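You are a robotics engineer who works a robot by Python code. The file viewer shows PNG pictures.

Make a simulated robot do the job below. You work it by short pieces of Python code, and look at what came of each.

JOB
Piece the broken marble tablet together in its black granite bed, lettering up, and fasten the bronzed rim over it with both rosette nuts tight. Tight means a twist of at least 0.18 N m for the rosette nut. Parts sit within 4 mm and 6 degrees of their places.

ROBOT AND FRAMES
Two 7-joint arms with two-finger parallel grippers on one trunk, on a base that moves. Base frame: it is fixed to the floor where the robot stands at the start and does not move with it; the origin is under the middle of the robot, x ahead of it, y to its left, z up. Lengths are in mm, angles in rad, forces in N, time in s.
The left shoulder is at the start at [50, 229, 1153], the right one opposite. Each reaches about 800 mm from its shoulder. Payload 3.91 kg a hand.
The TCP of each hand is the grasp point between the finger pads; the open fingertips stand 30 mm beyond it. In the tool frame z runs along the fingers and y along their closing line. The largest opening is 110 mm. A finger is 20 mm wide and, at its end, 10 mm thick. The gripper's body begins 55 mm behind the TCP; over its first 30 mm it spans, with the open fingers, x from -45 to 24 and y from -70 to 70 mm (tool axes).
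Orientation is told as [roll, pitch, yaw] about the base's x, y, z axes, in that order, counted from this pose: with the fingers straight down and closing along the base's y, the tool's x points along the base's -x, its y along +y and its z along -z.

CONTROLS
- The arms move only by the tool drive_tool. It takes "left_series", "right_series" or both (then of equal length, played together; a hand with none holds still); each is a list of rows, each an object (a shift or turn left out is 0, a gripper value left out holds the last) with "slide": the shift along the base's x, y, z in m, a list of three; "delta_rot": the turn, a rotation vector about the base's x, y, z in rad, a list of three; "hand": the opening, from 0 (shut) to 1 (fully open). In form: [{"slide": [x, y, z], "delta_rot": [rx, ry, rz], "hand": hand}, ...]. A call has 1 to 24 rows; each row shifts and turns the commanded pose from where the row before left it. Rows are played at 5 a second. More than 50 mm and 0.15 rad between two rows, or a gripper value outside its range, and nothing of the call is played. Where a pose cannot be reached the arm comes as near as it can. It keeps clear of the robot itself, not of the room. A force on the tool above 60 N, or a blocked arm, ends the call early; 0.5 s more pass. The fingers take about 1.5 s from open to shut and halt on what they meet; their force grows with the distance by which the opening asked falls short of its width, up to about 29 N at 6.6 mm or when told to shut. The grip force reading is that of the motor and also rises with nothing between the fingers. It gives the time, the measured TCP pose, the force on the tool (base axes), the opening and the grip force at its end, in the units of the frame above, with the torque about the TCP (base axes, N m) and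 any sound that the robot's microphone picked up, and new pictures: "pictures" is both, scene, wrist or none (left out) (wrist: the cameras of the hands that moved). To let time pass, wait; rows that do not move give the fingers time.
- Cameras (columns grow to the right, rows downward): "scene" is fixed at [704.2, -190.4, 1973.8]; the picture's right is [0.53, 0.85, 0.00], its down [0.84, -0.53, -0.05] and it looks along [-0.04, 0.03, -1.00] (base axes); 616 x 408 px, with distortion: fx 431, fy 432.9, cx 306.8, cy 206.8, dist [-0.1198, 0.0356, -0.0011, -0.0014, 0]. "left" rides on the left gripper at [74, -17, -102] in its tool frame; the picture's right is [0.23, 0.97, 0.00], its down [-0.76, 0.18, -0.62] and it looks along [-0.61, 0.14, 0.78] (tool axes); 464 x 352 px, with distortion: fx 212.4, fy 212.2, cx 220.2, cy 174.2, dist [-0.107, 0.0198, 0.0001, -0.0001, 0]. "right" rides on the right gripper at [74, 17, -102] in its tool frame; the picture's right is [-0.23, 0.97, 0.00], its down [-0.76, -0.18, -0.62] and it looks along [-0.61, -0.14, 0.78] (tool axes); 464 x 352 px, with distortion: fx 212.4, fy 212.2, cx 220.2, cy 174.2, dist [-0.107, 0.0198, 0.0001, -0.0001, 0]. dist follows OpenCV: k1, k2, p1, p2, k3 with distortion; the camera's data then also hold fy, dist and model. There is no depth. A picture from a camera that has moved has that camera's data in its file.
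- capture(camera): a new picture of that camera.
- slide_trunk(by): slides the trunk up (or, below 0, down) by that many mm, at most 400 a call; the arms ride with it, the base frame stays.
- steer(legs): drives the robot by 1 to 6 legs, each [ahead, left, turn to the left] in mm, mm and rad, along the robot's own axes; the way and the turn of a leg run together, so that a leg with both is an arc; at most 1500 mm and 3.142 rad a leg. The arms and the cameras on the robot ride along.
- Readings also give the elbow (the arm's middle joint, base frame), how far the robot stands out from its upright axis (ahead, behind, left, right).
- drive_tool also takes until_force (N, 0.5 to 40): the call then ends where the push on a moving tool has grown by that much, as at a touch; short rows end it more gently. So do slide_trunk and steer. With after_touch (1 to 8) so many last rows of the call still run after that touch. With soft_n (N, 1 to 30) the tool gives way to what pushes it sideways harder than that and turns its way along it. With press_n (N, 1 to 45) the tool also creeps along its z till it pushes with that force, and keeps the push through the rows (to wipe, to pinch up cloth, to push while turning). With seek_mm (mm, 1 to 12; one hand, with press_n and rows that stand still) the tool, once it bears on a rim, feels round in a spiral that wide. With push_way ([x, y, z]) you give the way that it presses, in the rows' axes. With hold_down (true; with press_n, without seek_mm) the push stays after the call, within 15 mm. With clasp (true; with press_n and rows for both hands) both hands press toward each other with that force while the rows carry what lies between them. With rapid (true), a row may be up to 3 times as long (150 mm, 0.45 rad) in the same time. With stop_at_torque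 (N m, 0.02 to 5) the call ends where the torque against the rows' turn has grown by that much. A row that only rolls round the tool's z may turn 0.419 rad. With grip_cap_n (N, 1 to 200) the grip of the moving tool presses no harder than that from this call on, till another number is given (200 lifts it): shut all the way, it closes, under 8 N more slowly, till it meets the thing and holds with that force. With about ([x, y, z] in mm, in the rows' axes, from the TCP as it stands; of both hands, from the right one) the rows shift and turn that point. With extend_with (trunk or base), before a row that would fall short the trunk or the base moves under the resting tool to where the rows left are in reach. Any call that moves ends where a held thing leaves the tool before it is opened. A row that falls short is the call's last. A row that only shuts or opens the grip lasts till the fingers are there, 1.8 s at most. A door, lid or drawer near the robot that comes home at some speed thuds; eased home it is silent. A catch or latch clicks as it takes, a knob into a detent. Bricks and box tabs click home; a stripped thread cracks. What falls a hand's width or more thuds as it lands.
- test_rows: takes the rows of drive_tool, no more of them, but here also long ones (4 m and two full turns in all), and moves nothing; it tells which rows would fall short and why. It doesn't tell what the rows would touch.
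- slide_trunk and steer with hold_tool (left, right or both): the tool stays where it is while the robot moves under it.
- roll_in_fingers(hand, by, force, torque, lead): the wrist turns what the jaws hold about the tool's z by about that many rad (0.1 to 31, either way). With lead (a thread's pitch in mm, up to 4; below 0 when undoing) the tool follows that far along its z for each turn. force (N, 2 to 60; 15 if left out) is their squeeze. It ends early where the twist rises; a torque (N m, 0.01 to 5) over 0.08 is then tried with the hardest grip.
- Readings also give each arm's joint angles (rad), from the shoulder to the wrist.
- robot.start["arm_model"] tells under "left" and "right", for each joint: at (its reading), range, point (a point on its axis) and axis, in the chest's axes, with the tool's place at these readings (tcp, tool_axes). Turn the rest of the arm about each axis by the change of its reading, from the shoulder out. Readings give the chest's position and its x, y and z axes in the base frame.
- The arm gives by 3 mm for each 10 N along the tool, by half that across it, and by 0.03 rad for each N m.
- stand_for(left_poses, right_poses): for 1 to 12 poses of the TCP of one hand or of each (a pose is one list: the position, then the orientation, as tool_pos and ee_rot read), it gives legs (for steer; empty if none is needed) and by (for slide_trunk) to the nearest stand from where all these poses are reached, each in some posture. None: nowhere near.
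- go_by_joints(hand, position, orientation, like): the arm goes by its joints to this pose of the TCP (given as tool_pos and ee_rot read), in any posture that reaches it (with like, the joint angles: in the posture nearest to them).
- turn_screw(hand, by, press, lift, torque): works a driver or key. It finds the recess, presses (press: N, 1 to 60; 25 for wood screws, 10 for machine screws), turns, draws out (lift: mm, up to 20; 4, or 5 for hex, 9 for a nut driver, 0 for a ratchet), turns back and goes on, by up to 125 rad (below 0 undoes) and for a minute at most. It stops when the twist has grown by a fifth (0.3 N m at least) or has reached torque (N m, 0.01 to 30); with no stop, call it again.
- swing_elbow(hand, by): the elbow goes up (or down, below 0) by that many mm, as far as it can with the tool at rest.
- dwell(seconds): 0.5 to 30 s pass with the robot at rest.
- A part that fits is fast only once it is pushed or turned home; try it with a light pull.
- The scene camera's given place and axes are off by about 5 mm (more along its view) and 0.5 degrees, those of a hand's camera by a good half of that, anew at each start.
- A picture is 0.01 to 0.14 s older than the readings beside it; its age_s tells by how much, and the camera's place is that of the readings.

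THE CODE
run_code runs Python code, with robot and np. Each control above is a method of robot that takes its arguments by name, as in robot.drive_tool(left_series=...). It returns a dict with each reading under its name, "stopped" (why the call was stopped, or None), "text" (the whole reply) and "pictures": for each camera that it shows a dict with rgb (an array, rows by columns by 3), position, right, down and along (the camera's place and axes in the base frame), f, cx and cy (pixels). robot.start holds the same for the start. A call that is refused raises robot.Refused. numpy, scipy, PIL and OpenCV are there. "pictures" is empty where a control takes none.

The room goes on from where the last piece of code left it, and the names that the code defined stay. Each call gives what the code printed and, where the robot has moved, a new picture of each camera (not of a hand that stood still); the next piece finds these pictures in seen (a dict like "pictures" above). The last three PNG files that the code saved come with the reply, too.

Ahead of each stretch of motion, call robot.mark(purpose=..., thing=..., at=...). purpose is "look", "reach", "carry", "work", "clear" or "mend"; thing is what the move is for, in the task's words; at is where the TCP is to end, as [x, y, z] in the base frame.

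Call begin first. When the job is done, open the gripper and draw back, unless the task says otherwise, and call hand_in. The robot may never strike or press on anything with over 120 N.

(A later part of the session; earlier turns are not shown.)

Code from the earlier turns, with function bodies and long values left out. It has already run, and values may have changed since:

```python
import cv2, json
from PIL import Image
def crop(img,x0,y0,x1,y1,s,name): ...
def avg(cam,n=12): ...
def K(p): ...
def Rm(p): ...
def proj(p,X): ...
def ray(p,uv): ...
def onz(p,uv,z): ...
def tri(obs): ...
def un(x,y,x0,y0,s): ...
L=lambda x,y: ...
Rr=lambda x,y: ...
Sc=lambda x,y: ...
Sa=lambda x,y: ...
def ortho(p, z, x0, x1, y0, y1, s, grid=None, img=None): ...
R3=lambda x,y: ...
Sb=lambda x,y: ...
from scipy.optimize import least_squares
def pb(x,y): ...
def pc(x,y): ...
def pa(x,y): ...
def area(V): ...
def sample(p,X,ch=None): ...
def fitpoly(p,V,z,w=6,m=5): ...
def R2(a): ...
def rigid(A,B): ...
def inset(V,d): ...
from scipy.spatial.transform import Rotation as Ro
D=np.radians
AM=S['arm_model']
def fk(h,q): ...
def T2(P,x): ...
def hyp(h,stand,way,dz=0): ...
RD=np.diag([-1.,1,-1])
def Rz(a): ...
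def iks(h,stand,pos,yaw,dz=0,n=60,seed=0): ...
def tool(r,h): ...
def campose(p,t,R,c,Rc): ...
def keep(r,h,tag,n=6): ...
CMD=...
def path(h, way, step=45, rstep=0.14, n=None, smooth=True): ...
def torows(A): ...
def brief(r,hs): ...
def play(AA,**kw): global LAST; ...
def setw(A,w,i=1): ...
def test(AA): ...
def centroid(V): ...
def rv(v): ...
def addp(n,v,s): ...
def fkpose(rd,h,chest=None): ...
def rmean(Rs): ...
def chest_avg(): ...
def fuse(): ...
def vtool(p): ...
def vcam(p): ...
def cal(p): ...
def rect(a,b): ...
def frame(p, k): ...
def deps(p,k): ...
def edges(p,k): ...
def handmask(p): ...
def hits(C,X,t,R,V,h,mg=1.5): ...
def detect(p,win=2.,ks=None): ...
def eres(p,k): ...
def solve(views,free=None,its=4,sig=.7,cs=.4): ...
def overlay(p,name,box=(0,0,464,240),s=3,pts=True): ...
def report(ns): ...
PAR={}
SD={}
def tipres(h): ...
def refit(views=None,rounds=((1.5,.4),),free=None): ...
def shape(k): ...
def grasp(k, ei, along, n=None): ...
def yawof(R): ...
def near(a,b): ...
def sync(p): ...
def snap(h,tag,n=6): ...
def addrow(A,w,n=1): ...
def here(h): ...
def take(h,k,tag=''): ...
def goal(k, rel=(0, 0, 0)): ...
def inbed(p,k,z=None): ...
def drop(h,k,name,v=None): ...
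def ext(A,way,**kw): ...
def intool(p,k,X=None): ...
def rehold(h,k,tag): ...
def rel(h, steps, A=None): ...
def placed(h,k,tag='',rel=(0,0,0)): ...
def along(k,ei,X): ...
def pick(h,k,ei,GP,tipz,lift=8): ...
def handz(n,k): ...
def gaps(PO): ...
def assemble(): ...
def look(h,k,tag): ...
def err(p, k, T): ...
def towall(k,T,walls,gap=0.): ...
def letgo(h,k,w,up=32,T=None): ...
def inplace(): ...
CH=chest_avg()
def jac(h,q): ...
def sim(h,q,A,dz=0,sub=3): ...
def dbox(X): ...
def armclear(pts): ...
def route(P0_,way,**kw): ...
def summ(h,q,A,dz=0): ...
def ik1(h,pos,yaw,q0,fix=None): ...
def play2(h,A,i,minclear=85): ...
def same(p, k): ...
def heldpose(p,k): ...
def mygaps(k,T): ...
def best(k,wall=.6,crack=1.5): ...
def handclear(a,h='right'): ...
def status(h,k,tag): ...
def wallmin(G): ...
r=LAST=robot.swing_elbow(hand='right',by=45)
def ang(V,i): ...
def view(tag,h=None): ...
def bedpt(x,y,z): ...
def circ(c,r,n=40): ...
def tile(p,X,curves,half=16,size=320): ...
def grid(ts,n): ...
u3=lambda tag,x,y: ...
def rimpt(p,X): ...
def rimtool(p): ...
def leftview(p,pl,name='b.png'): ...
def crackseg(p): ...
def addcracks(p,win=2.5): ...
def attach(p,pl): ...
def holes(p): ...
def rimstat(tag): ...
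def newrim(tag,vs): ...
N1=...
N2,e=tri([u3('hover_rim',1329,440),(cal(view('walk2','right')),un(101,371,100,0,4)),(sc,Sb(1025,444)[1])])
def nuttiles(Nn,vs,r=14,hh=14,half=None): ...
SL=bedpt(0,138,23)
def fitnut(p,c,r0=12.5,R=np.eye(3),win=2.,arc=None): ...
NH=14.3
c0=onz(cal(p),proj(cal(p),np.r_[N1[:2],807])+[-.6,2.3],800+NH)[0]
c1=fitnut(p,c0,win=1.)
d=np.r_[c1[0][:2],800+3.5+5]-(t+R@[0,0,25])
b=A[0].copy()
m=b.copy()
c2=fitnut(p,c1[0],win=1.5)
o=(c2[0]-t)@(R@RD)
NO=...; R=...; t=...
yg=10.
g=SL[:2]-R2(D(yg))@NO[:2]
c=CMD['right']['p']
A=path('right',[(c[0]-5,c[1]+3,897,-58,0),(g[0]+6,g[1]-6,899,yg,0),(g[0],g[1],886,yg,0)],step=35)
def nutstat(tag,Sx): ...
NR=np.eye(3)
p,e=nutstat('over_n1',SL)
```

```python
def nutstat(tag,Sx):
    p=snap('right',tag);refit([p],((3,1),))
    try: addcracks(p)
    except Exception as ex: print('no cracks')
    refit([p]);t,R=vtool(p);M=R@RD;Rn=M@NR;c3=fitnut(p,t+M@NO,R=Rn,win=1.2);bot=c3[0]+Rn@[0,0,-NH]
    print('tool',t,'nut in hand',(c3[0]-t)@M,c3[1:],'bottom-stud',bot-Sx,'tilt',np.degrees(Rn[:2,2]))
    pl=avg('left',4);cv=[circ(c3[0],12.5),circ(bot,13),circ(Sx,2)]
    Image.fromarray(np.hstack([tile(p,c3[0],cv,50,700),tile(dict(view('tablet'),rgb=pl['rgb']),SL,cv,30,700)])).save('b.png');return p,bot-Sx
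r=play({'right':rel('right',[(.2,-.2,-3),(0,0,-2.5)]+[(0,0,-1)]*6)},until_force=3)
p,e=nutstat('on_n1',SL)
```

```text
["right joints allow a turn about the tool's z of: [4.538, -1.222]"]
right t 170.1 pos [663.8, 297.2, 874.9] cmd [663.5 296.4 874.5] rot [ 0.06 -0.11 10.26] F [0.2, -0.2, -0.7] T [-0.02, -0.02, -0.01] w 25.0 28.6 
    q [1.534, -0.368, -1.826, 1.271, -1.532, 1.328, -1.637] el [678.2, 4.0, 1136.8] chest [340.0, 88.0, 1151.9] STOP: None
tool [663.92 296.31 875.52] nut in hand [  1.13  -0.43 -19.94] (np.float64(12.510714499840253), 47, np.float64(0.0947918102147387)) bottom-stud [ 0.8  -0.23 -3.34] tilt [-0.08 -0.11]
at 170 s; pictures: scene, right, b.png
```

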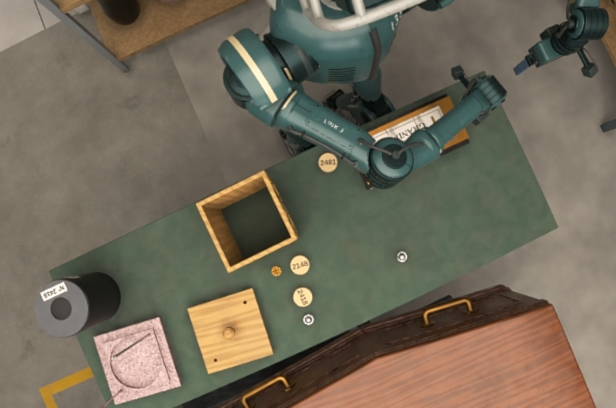

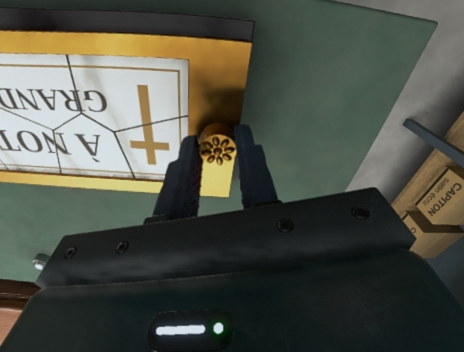

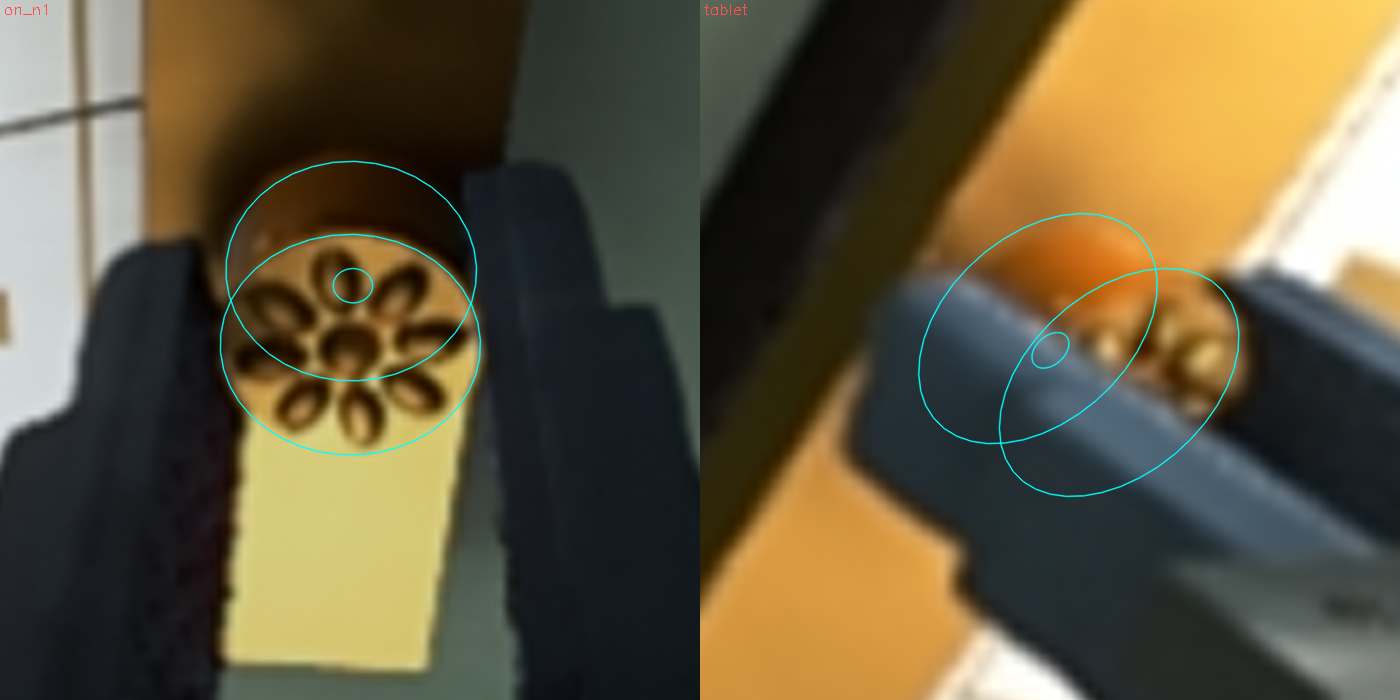

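```python
r=play({'right':rel('right',[(-.3,0,-.8)]+[(0,0,-.8)]*7)},until_force=3)
p,e=nutstat('on2_n1',SL)
```

```text
["right joints allow a turn about the tool's z of: [4.538, -1.222]", "stopped in row 4 (right hand): the force on the tool changed by as much as was asked; the commanded pose now lies on the row's line, as far along as the tool got"]
right t 171.4 pos [664.1, 296.4, 874.1] cmd [664.1 296.4 874.1] rot [ 0.17 -0.34 10.31] F [0.4, -0.9, 0.2] T [-0.02, -0.03, 0.0] w 25.0 28.8 
    q [1.532, -0.368, -1.829, 1.272, -1.536, 1.323, -1.635] el [675.0, 5.3, 1135.1] chest [339.9, 88.0, 1151.9] STOP: stopped in row 4 (right hand): the force on the tool changed by as much as was asked; the commanded pose now lies on the row's line, as far along as the tool got
tool [664.   296.29 874.1 ] nut in hand [  1.2   -0.38 -19.94] (np.float64(12.53061939739347), 50, np.float64(0.07580284461142295)) bottom-stud [ 1.01 -0.1  -4.75] tilt [-0.21 -0.25]
at 171 s; pictures: scene, b.png
```

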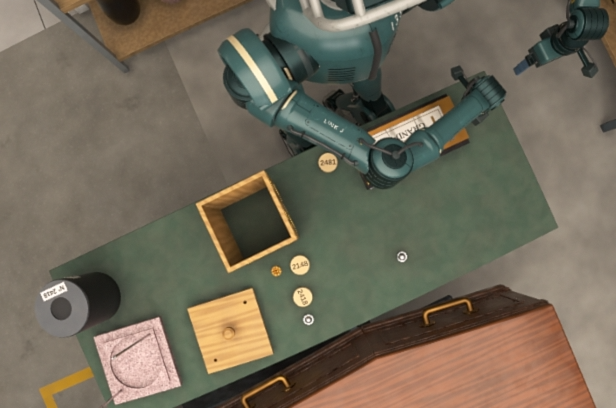

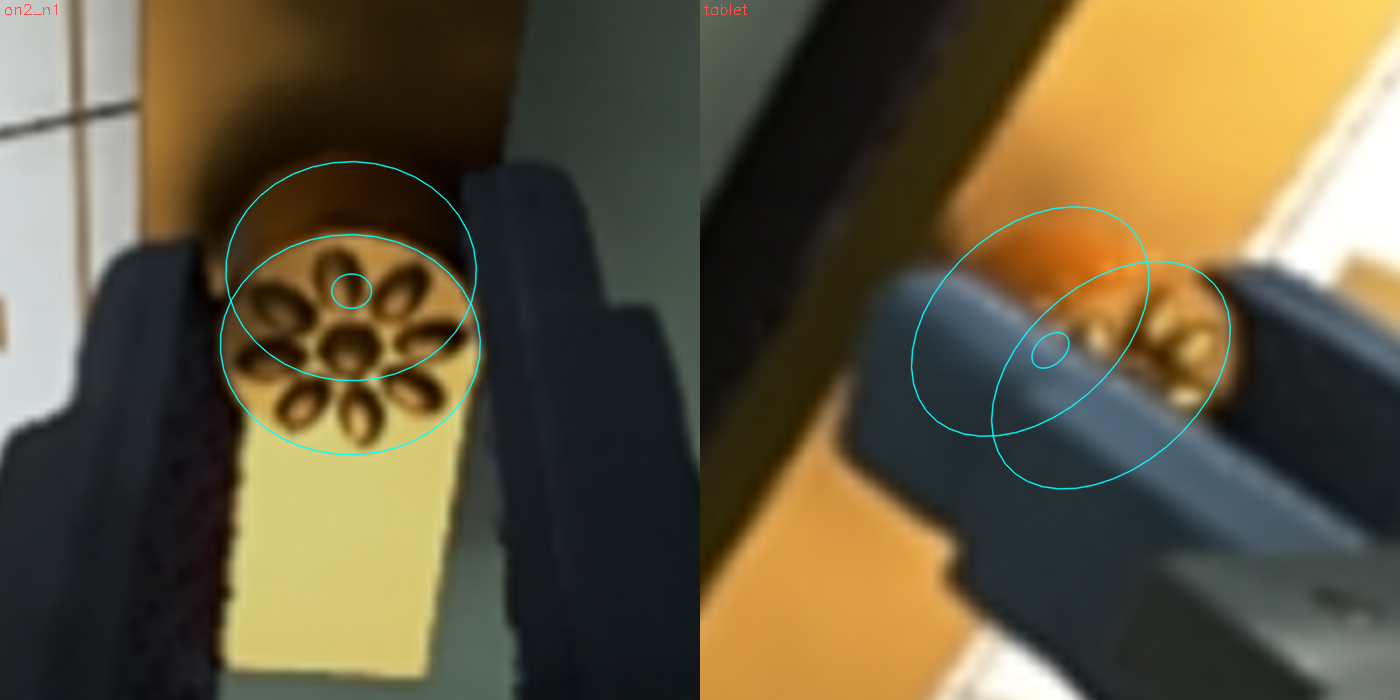

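```python
robot.mark(purpose='work',thing='rosette nut',at=[SL[0],SL[1],870])
ab=np.r_[R2(D(CMD['right']['yaw']))@[.7,-.1],0]
def after(r,h='right',dy=0):
    global LAST
    LAST=r;CMD[h].update(p=np.array(r[h+'_tool_pos'],float),yaw=near(np.degrees(r[h+'_ee_rot'][2]),CMD[h]['yaw']+dy))
    print([l for l in r['text'].split('\n') if not l.startswith(('t:','left_','right_','trunk','robot x','stands','chest'))]);brief(r,[h])
try:
    r=robot.drive_tool(right_series=[dict(delta_rot=[0,0,-.3])]*14,about=[float(x) for x in ab],press_n=4,stop_at_torque=.15);after(r,dy=-240)
except robot.Refused as ex:
    print('refused',ex)
p,e=nutstat('turn_n1',SL)
```

```text
["right joints allow a turn about the tool's z of: [0.349, -5.411]"]
right t 174.6 pos [664.1, 295.5, 872.8] cmd [664.1 295.5 872.8] rot [ -0.11  -0.34 129.43] F [-0.3, 4.1, 2.0] T [0.11, -0.12, 0.0] w 25.0 29.5 
    q [1.585, -0.382, -1.881, 1.267, -1.459, 1.269, 2.557] el [674.0, 5.9, 1147.9] chest [339.8, 88.2, 1151.9] STOP: None
tool [664.39 296.01 873.94] nut in hand [  1.77  -0.64 -19.94] (np.float64(12.47142593883117), 7, np.float64(0.11545139106324953)) bottom-stud [-0.68  1.55 -4.9 ] tilt [ 0.14 -0.25]
at 175 s; pictures: scene, right, b.png
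```

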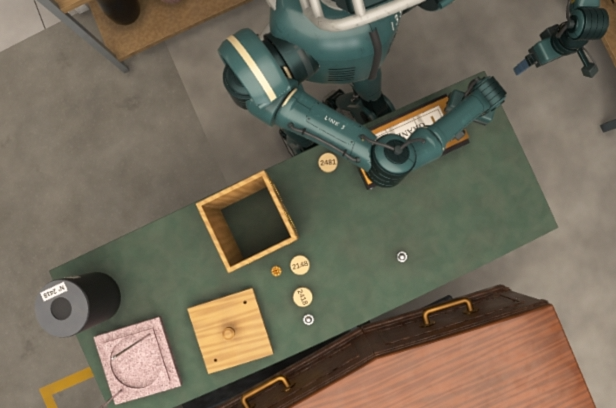

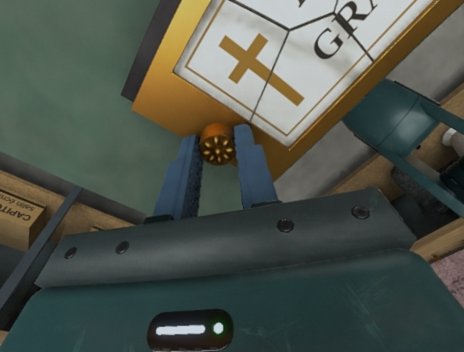

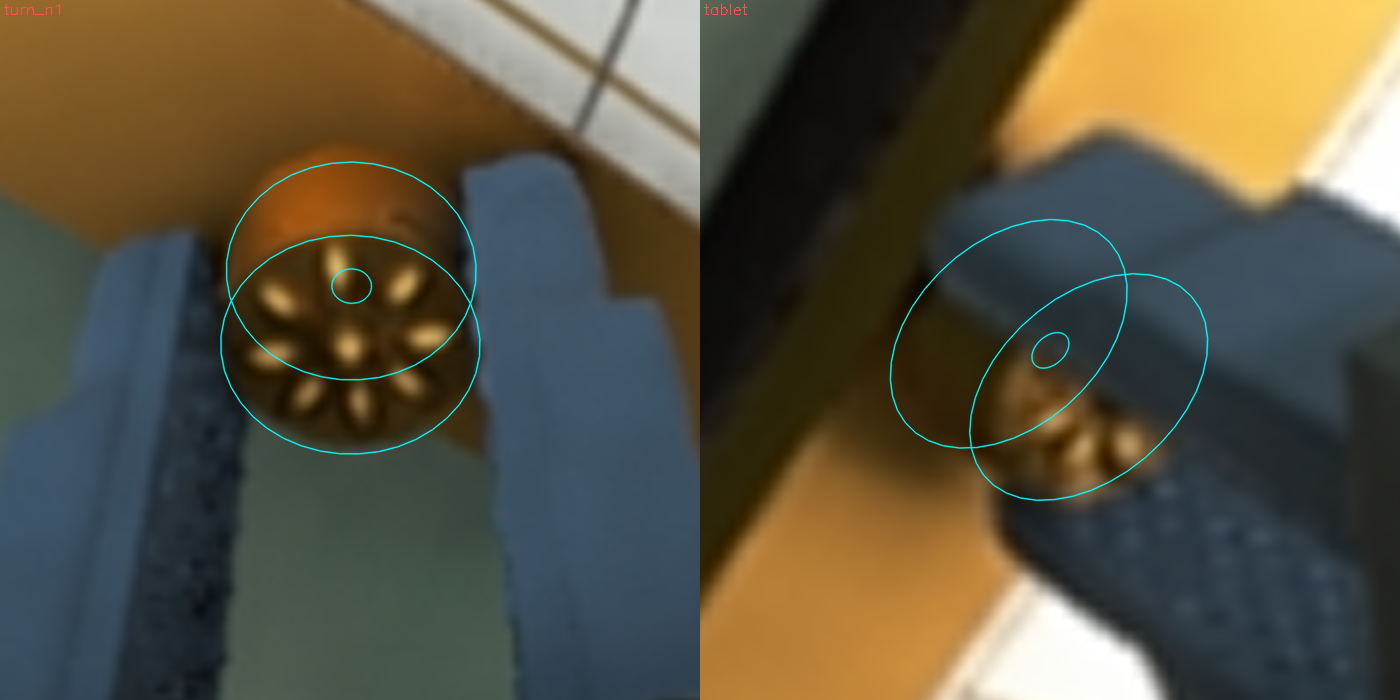

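```python
r=robot.roll_in_fingers(hand='right',by=12.6,force=15,torque=.27,lead=1.0);after(r)
CMD['right']['w']=r['right_grip_width']
def nutheight(tag,Sx,zs=(835.8,837.8,839.8)):
    p=snap('right',tag);refit([p],((3,1),))
    try: addcracks(p)
    except Exception: pass
    refit([p]);print('tool',vtool(p)[0],vtool(p)[0]-Sx)
    pl=avg('left',4);cv=[circ(np.r_[Sx[:2],z+NH],12.5) for z in (zs[0],zs[-1])]+[circ(np.r_[Sx[:2],835.8],13.3)]
    Image.fromarray(np.hstack([tile(p,Sx,cv,35,700),tile(dict(view('tablet'),rgb=pl['rgb']),SL,cv,25,700)])).save('b.png');return p
p=nutheight('roll_n1',SL)
```

```text
['fingers rolled: 12.601', 'strokes: 6']
right t 208.5 pos [664.7, 295.3, 872.4] cmd [664.7 295.3 872.4] rot [  0.29  -0.69 -52.94] F [-0.8, -0.2, -0.2] T [0.0, -0.02, 0.0] w 39.0 0.1 
    q [1.525, -0.377, -1.829, 1.264, -1.548, 1.335, -0.531] el [672.9, 5.9, 1134.5] chest [339.9, 88.0, 1151.9] STOP: None
tool [664.05 296.48 872.28] [-0.31  0.09 27.66]
at 209 s; pictures: scene, right, b.png
```

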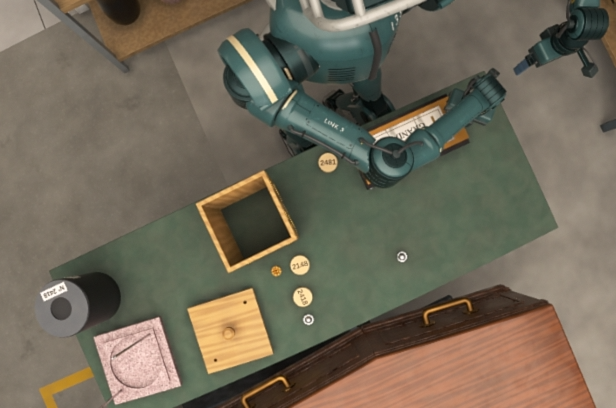

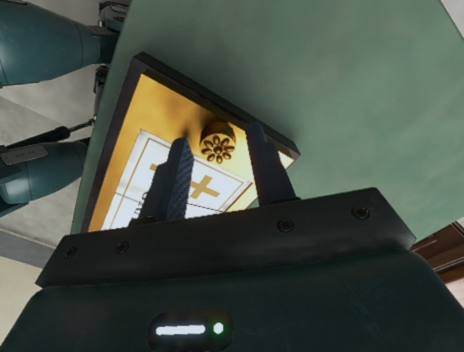

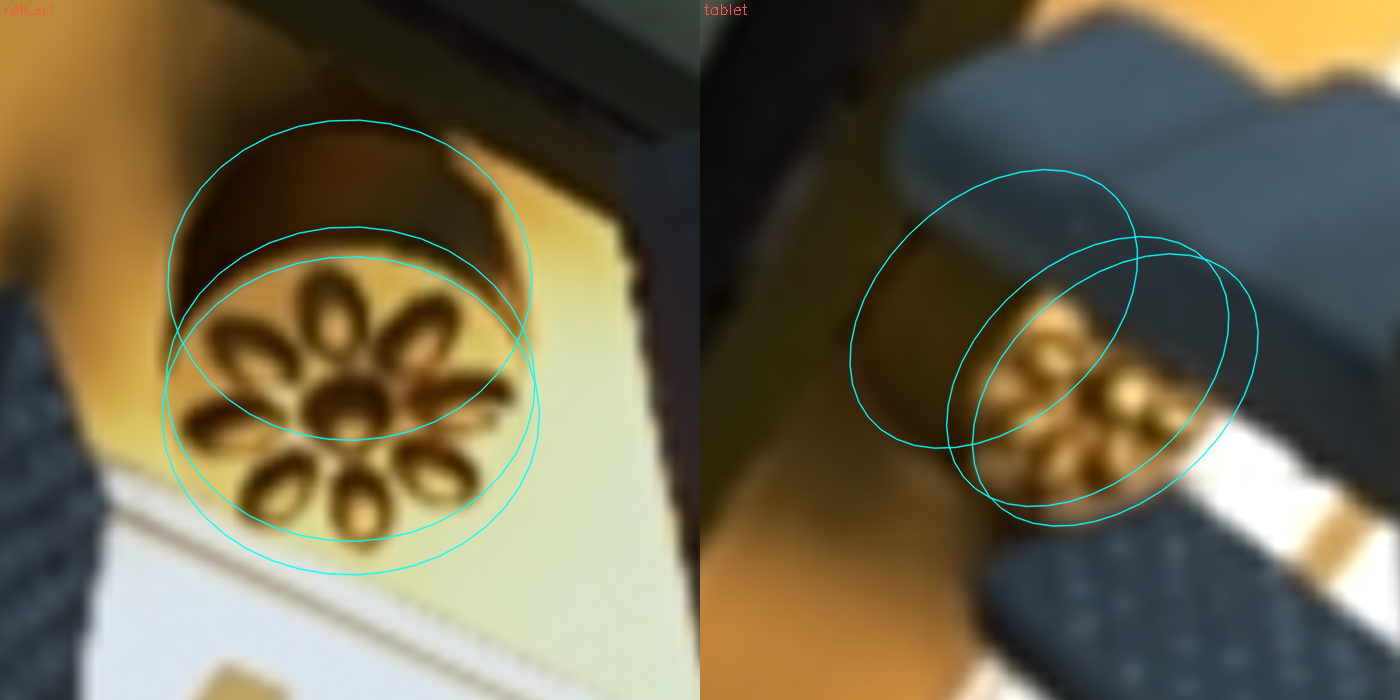

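```python
for z in (851,852,853): print(z,fitnut(p,np.r_[SL[:2],z],win=1.)[0]-SL)
r=robot.roll_in_fingers(hand='right',by=19,force=15,torque=.27,lead=1.0);after(r)
CMD['right']['w']=r['right_grip_width']
p=nutheight('roll2_n1',SL)
```

```text
851 [-0.02 -0.65  6.38]
852 [-0.28 -0.08  7.38]
853 [-0.54  0.54  8.38]
['fingers rolled: 2.531', 'strokes: 4', 'stopped: the twist at the wrist rose to the torque asked for']
right t 224.4 pos [664.2, 295.3, 871.9] cmd [664.2 295.3 871.9] rot [   0.29    0.4  -176.13] F [0.3, 0.9, 0.5] T [-0.04, -0.01, 0.01] w 39.9 0.1 
    q [1.538, -0.379, -1.843, 1.264, -1.527, 1.318, 1.616] el [675.5, 6.0, 1136.6] chest [339.9, 88.0, 1151.9] STOP: the twist at the wrist rose to the torque asked for
tool [663.36 296.35 871.66] [-1.   -0.04 27.04]
at 224 s; pictures: scene, right, b.png
```

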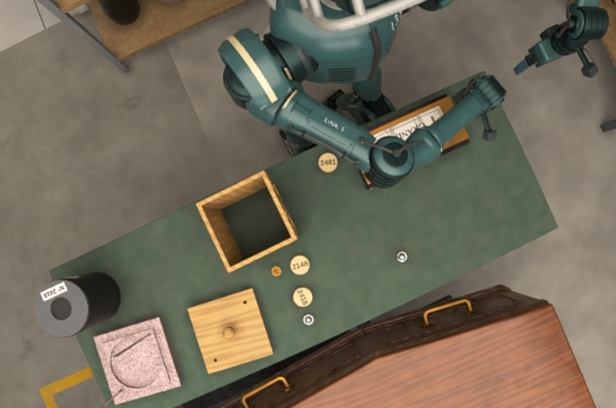

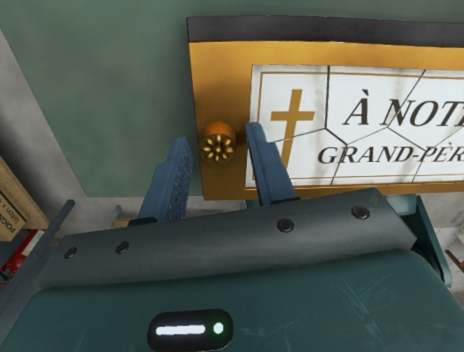

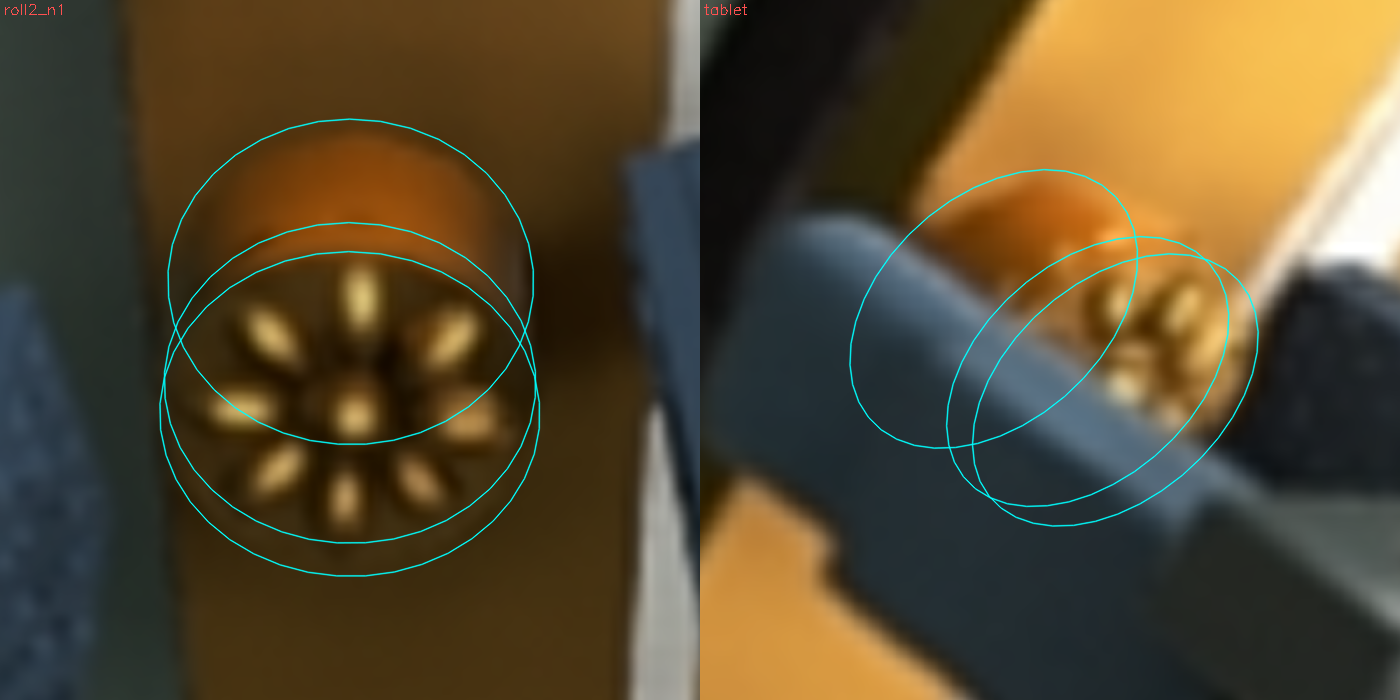

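```python
obsn=[]
for v in (view('hover_n1'),view('at_n1'),view('hover_RAND'),view('walk2','left'),view('walk2','right')):
    f=fitnut(v,[965.3,-19.6,815.3],win=2.);print(v['tag'],f);obsn.append((cal(v),proj(cal(v),f[0])[0]))
X,e=tri(obsn);print(X,e)
Image.fromarray(grid(nuttiles(X,[view('hover_RAND'),view('lift_RAND'),view('hover_n1'),view('at_n1')],12.6,X[2]-PAR['ztab'][0])+nuttiles(N2,[view('hover_rim'),view('lift_rim'),view('toA'),view('hover_n1')],12.6,X[2]-PAR['ztab'][0]),4)).save('a.png')
report(['ztab','zrim','zbed','rim_on'])
```

```text
hover_n1 (array([965.07, -19.12, 815.3 ]), np.float64(12.465558469603742), 72, np.float64(0.1029889632098433))
at_n1 (array([965.83, -19.99, 815.3 ]), np.float64(12.461898881993063), 71, np.float64(0.10195870180360522))
hover_RAND (array([967.04, -20.84, 815.3 ]), np.float64(12.5412085108739), 59, np.float64(0.10573178921459814))
walk2 (array([966.2 , -20.32, 815.3 ]), np.float64(13.13952649354319), 59, np.float64(0.33312453800490616))
walk2 (array([966.7 , -19.29, 815.3 ]), np.float64(13.112597530447287), 52, np.float64(0.27823433951088195))
[965.42 -19.32 816.68] [array([0.3, 1.2]), array([-0.3,  0.1]), array([-0.9, -0.3]), array([0.1, 0.1]), array([ 0.1, -0.1])]
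ztab [800.564] +- [0.1]
zrim [814.42] +- [0.135]
zbed [821.888] +- [0.09]
rim_on [3.006, 644.805, 159.983, 836.25] +- [0.001, 0.069, 0.12, 0.092]
at 224 s; pictures: a.png
```

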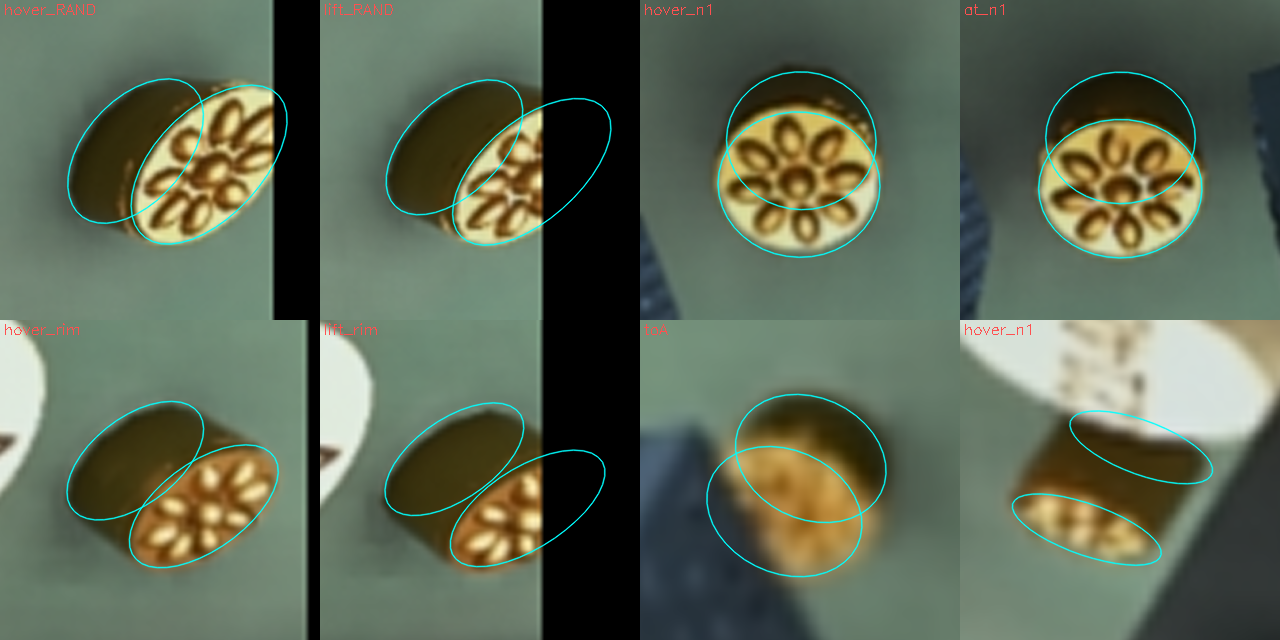

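```python
NH=16.05
def Rof(a): return Rz(D(a[3]))@Ro.from_euler('y',-D(a[5]) if len(a)>5 else 0).as_matrix()
def torows(A):
    rows=[]
    for a,b in zip(A[:-1],A[1:]):
        r=dict(slide=[float(v) for v in (b[:3]-a[:3])/1000],delta_rot=[float(v) for v in Ro.from_matrix(Rof(b)@Rof(a).T).as_rotvec()])
        if abs(b[4]-a[4])>1e-6: r['hand']=float(np.clip(b[4]/110,0,1))
        rows.append(r)
    return rows
def sim(h,q,A,dz=0,sub=3):
    rg=np.array(AM[h]['range']);q=np.array(q,float);out=[]
    for a,b in zip(A[:-1],A[1:]):
        for u in np.arange(1,sub+1)/sub:
            x=a+(b-a)*u;pt=CH[1].T@(x[:3]-CH[0]-[0,0,dz]);Rt=CH[1].T@Rof(x)@RD
            for it in range(2):
                t,R,J=jac(h,q);e=np.r_[(pt-t)/1000,Ro.from_matrix(Rt@R.T).as_rotvec()]
                for _ in range(3):
                    d=J.T@np.linalg.solve(J@J.T+1e-4*np.eye(6),e);bad=(q+d<rg[:,0]+.02)&(d<0)|(q+d>rg[:,1]-.02)&(d>0)
                    if not bad.any(): break
                    J[:,bad]=0
                q=q+d
        t,R,pts=fk(h,q);out.append((q.copy(),pts@CH[1].T+CH[0]+[0,0,dz],np.linalg.norm(t-pt)))
    return out
def handclear(a,h='right'):
    X=np.array([[x,y,z] for x in(-26,26) for y in(-70,0,70) for z in(55,130)]+[[55,y,z] for y in(-30,30) for z in(55,100,150)]+[[x,y,z] for x in(-100,-55) for y in(-10,45) for z in(85,130)]+[[x,y,-37] for x in(-14,14) for y in(-33,33)])
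    return dbox(X@Rof(a).T+a[:3]).min()
def armclear(pts): return dbox(np.vstack([np.linspace(pts[1],pts[3],10)[3:],np.linspace(pts[3],pts[5],30)])).min()
def tilted(A,t0,t1,i0,i1): return np.c_[A[:,:5],np.interp(np.arange(len(A)),[i0,i1],[t0,t1])]
N2,e=tri([(cal(v),proj(cal(v),fitnut(v,np.r_[N2[:2],816.6])[0])[0]) for v in (view('hover_rim'),view('start','scene'),view('hover_n1'))]);print(N2,e)
CMD['right']['yaw']=near(CMD['right']['yaw'],-176);c=CMD['right']['p'];print(CMD['right'])
for tl in (15,20,25):
    Rg=Rof([0,0,0,-186,0,tl]);g=np.r_[N2[:2],PAR['ztab'][0]+11]+Rg@[0,0,25];up=Rg[:,2]
    A=path('right',[(c[0],c[1],905,-176,42),(790,-60,925,-182,42),(*(g+up*80+[8,20,0]),-186,42),(*(g+up*24),-186,42)]);A=tilted(A,0,tl,1,len(A)-6);B=np.vstack([A,np.r_[g,-186,42,tl]])
    print(tl,summ('right',LAST['right_joint angles'],B)[1]);print([round(armclear(x[1])) for x in sim('right',LAST['right_joint angles'],B)]);test({'right':B})
```

```text
[ 750.38 -328.04  816.43] [array([-0.4, -0.5]), array([-0.1, -0.1]), array([-0.1,  0.3])]
{'p': array([664.2, 295.3, 871.9]), 'yaw': np.float64(-176.12722622321505), 'w': 39.9}
15 err 0 clear 60 hand 21 marg [1.3  0.1  0.62 0.78 1.37 0.43 1.38] maxstep 0.14 end [ 1.53  1.2  -1.95  1.52 -1.45  1.39  0.44] el [ 542. -414. 1139.]
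[190, 183, 176, 168, 163, 158, 155, 149, 143, 137, 132, 129, 125, 122, 108, 77, 60]
right 17 every row is in reach
20 err 0 clear 62 hand 29 marg [1.33 0.1  0.65 0.81 1.37 0.36 1.38] maxstep 0.14 end [ 1.5   1.14 -1.92  1.43 -1.4   1.47  0.4 ] el [ 557. -406. 1134.]
[190, 182, 175, 167, 161, 157, 152, 146, 140, 135, 131, 127, 124, 122, 108, 79, 62]
right 17 every row is in reach
25 err 0 clear 63 hand 36 marg [1.36 0.1  0.67 0.85 1.37 0.29 1.38] maxstep 0.14 end [ 1.46  1.08 -1.9   1.33 -1.35  1.56  0.36] el [ 572. -396. 1129.]
[190, 182, 174, 166, 160, 155, 148, 142, 137, 132, 128, 125, 122, 119, 106, 79, 63]
right 17 every row is in reach
at 224 s; pictures: scene
```

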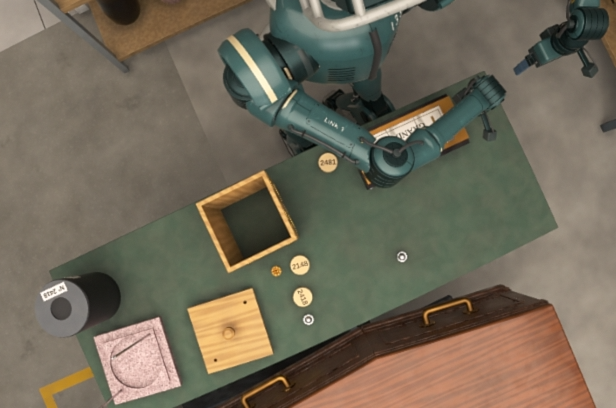

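```python
TL=18;Rg=Rof([0,0,0,-186,0,TL]);g=np.r_[N2[:2],PAR['ztab'][0]+11]+Rg@[0,0,25];up=Rg[:,2]
A=path('right',[(c[0],c[1],925,-176,42),(790,-60,925,-182,42),(*(g+up*80+[8,20,0]),-186,42),(*(g+up*22),-186,42)]);A=tilted(A,0,TL,1,len(A)-6);A[:,4]=39.9
A=np.insert(A,1,np.r_[c[:2],c[2]+18,A[0,3:]],0)
print(A[:4],len(A))
robot.mark(purpose='reach',thing='second rosette nut',at=[float(x) for x in g])
r=play({'right':A[:-2]})
r=LAST=robot.swing_elbow(hand='right',by=45);brief(r,['right'])
B=np.vstack([A[-3:],np.r_[g,-186,39.9,TL]]);print(summ('right',LAST['right_joint angles'],B)[1])
r=play({'right':A[-3:]},until_force=8)
p=snap('right','hover_n2');refit([p],((3,1),(1.5,.4)));c1=fitnut(p,np.r_[N2[:2],PAR['ztab'][0]+NH]);print(vtool(p)[0],c1)
Image.fromarray(tile(p,c1[0],[circ(c1[0],12.5),circ(c1[0]-[0,0,NH],12.6)],45,900)).save('a.png')
```

```text
[[ 664.2   295.3   871.9  -176.13   39.9     0.  ]
 [ 664.2   295.3   889.9  -176.13   39.9     0.  ]
 [ 665.39  291.95  914.04 -176.08   39.9     0.  ]
 [ 678.38  255.25  925.   -176.68   39.9     1.64]] 19
["right joints allow a turn about the tool's z of: [2.443, -3.491]"]
right t 228.2 pos [790.7, -281.3, 910.5] cmd [ 790.5 -281.8  912.9] rot [  0.29 -17.7  174.75] F [-0.2, -0.2, 1.0] T [0.0, 0.0, 0.02] w 39.9 0.1 
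    q [1.623, 1.079, -1.831, 1.491, -1.375, 1.628, 0.525] el [575.1, -396.8, 1152.9] chest [341.2, 87.3, 1150.3] STOP: None
right t 229.2 pos [790.9, -280.8, 910.9] cmd [ 790.5 -281.8  912.9] rot [  0.34 -17.59 174.75] F [0.7, 0.6, -0.5] T [0.04, 0.01, 0.0] w 39.9 0.0 
    q [1.888, 1.011, -2.231, 1.491, -1.213, 1.477, 0.485] el [584.9, -384.3, 1197.1] chest [340.7, 87.8, 1152.1] STOP: None
err 0 clear 73 hand 26 marg [1.11 1.46 0.27 1.05 1.59 0.55 2.6 ] maxstep 0.08 end [ 1.76  1.1  -2.29  1.47 -1.27  1.32  0.39] el [ 565. -401. 1167.]
["right joints allow a turn about the tool's z of: [2.618, -3.316]"]
right t 233.0 pos [762.9, -328.7, 855.3] cmd [ 764.8 -329.6  856.3] rot [  0.4  -17.7  174.35] F [-0.2, -0.3, 0.1] T [-0.01, 0.0, -0.02] w 39.9 0.1 
    q [1.716, 1.138, -2.149, 1.482, -1.335, 1.417, 0.407] el [559.2, -404.7, 1162.8] chest [340.7, 87.6, 1152.2] STOP: None
[ 762.6  -328.56  855.52] (array([ 750.31, -328.37,  816.63]), np.float64(12.075940165147285), 31, np.float64(0.19160005345813858))
at 233 s; pictures: scene, right, a.png
```

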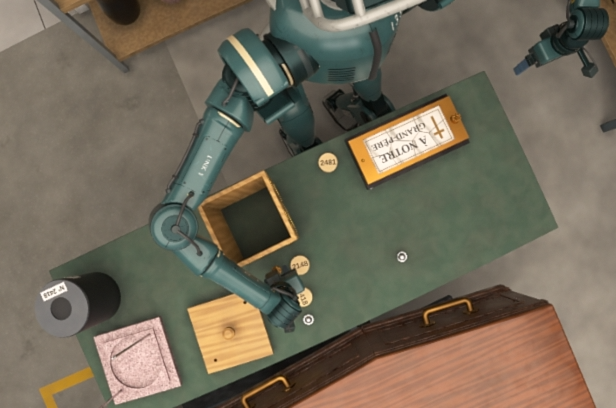

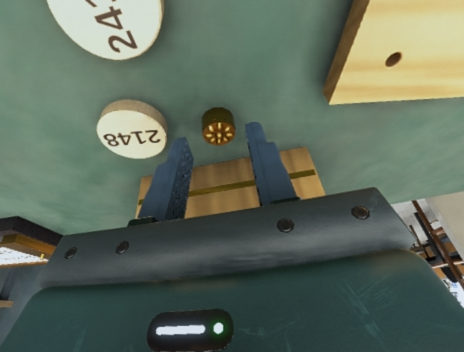

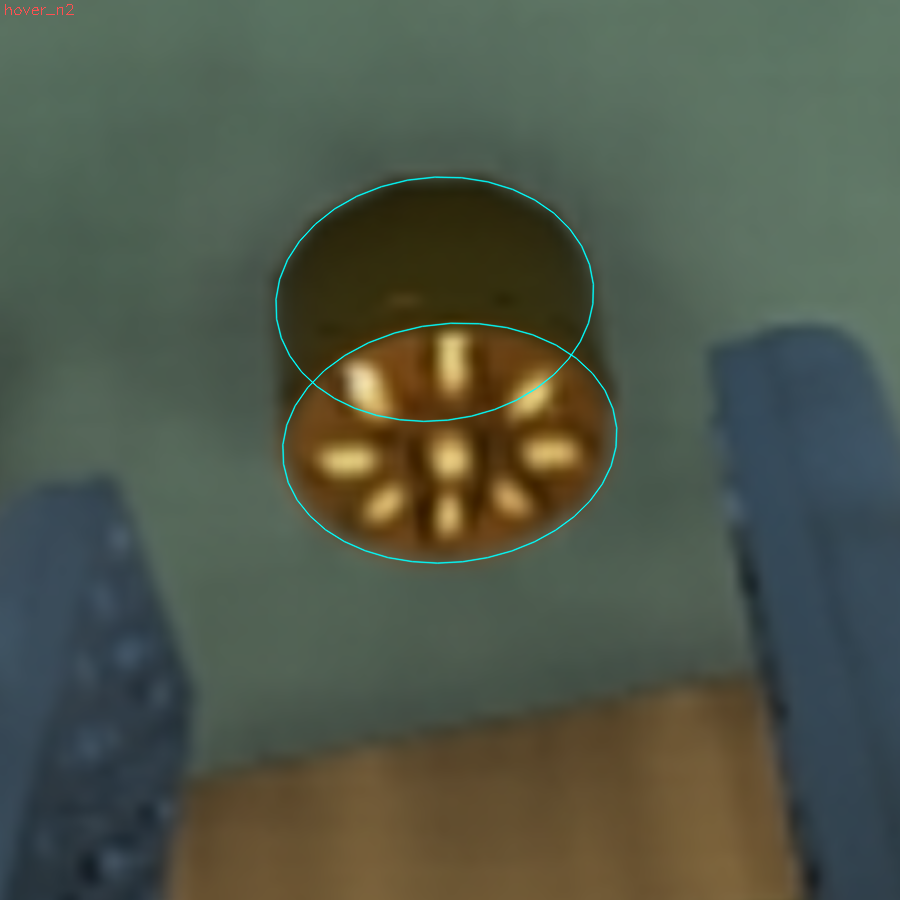

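```python
def here6(h='right'): return np.c_[here(h),TL]
def silfit(p,c,Rn=np.eye(3)):
    q=cal(p);c=np.array(c,float)
    for it in range(3):
        v=(q['position']-c)@Rn;a0=np.arctan2(v[1],v[0]);rows=[];ds=np.arange(-2.5,2.51,.1)
        for z,ac,r0 in((-NH,a0,12.7),(0,a0+np.pi,12.6)):
            for a in ac+D(np.arange(-55,56,5)):
                u=np.array([np.cos(a),np.sin(a)]);X=c+np.c_[(r0+ds)[:,None]*u,z+0*ds]@Rn.T;uv=proj(q,X).astype(np.float32);g=cv2.remap(p['f32'],uv[None,:,0],uv[None,:,1],cv2.INTER_CUBIC)[0,:,2]
                d=g[8:]-g[:-8];k=d.argmax()
                if d[k]>8: rows.append([*u,1,ds[4+k]])
        rows=np.array(rows);f=least_squares(lambda x:rows[:,:3]@x-rows[:,3],[0,0,0],loss='cauchy',f_scale=.25);c=c+Rn@np.r_[f.x[:2],0]
    return c,f.x[2],len(rows),np.median(np.abs(f.fun))
c1=silfit(p,c1[0]);print(c1)
t,R=vtool(p);d=np.r_[c1[0][:2],PAR['ztab'][0]+11]-(t+R@[0,0,25]);print(d)
A=here6();b=A[0].copy();b[:3]+=d
r=play({'right':np.vstack([A,(A[0]+b)/2,b])},until_force=8)
p=snap('right','at_n2');refit([p],((3,1),(1.5,.4)));c2=silfit(p,c1[0]);t,R=vtool(p);M=R@RD;o=(c2[0]-t)@M;NR=M.T.copy();print(c2,t,o,(c2[0]-[0,0,5]-t)@M)
if not r['stopped'] and abs(o[0]-1.5)<3 and abs(o[1])<3:
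    r=play({'right':addrow(here6(),0)})
    A=here6();b=A[0].copy();b[:3]+=[2,0,10];r=play({'right':np.vstack([A,(A[0]+b)/2,b])})
    p=snap('right','lift_n2');t,R=vtool(p);M=R@RD;c3=silfit(p,t+M@[o[0],0,o[2]],M@NR);NO=(c3[0]-t)@M;print(c3,NO)
    Image.fromarray(tile(p,c3[0],[circ(c3[0],12.5),circ(c3[0]-[0,0,NH],12.7)],45,900)).save('a.png')
```

```text
(array([ 750.66, -328.46,  816.63]), np.float64(-0.4342531173554181), 46, np.float64(0.14851721893793193))
[ -4.37  -0.5  -20.12]
["right joints allow a turn about the tool's z of: [2.618, -3.316]"]
right t 234.2 pos [758.9, -328.5, 836.1] cmd [ 760.5 -330.1  836.1] rot [  0.4  -17.7  174.35] F [-0.1, -0.3, 0.2] T [0.01, -0.01, -0.05] w 39.9 0.0 
    q [1.67, 1.133, -2.154, 1.473, -1.342, 1.37, 0.403] el [558.9, -408.3, 1157.4] chest [340.8, 87.6, 1152.2] STOP: None
(array([ 750.2 , -328.24,  816.63]), np.float64(-0.4990558459387218), 46, np.float64(0.12442309857802653)) [ 758.   -328.98  836.11] [  1.53  -0.1  -20.94] [  0.    -0.13 -25.7 ]
["right joints allow a turn about the tool's z of: [2.618, -3.316]"]
right t 235.0 pos [759.0, -328.5, 836.1] cmd [ 760.5 -330.1  836.1] rot [  0.4  -17.7  174.35] F [0.4, -0.7, 0.0] T [-0.02, 0.02, 0.03] w 24.3 28.7 
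    q [1.67, 1.133, -2.154, 1.473, -1.342, 1.37, 0.403] el [558.9, -408.3, 1157.4] chest [340.7, 87.6, 1152.2] STOP: None
["right joints allow a turn about the tool's z of: [2.618, -3.316]"]
right t 235.8 pos [762.1, -328.4, 847.2] cmd [ 762.5 -330.1  846.1] rot [  0.4  -17.7  174.35] F [0.2, -0.1, -0.5] T [0.01, -0.02, 0.0] w 24.3 28.9 
    q [1.689, 1.136, -2.145, 1.477, -1.34, 1.396, 0.405] el [559.6, -404.2, 1158.1] chest [340.7, 87.6, 1152.2] STOP: None
(array([ 753.14, -327.92,  826.93]), np.float64(-0.4637155698500268), 46, np.float64(0.12226670576612286)) [  1.5    0.1  -20.93]
at 236 s; pictures: scene, right, a.png
```

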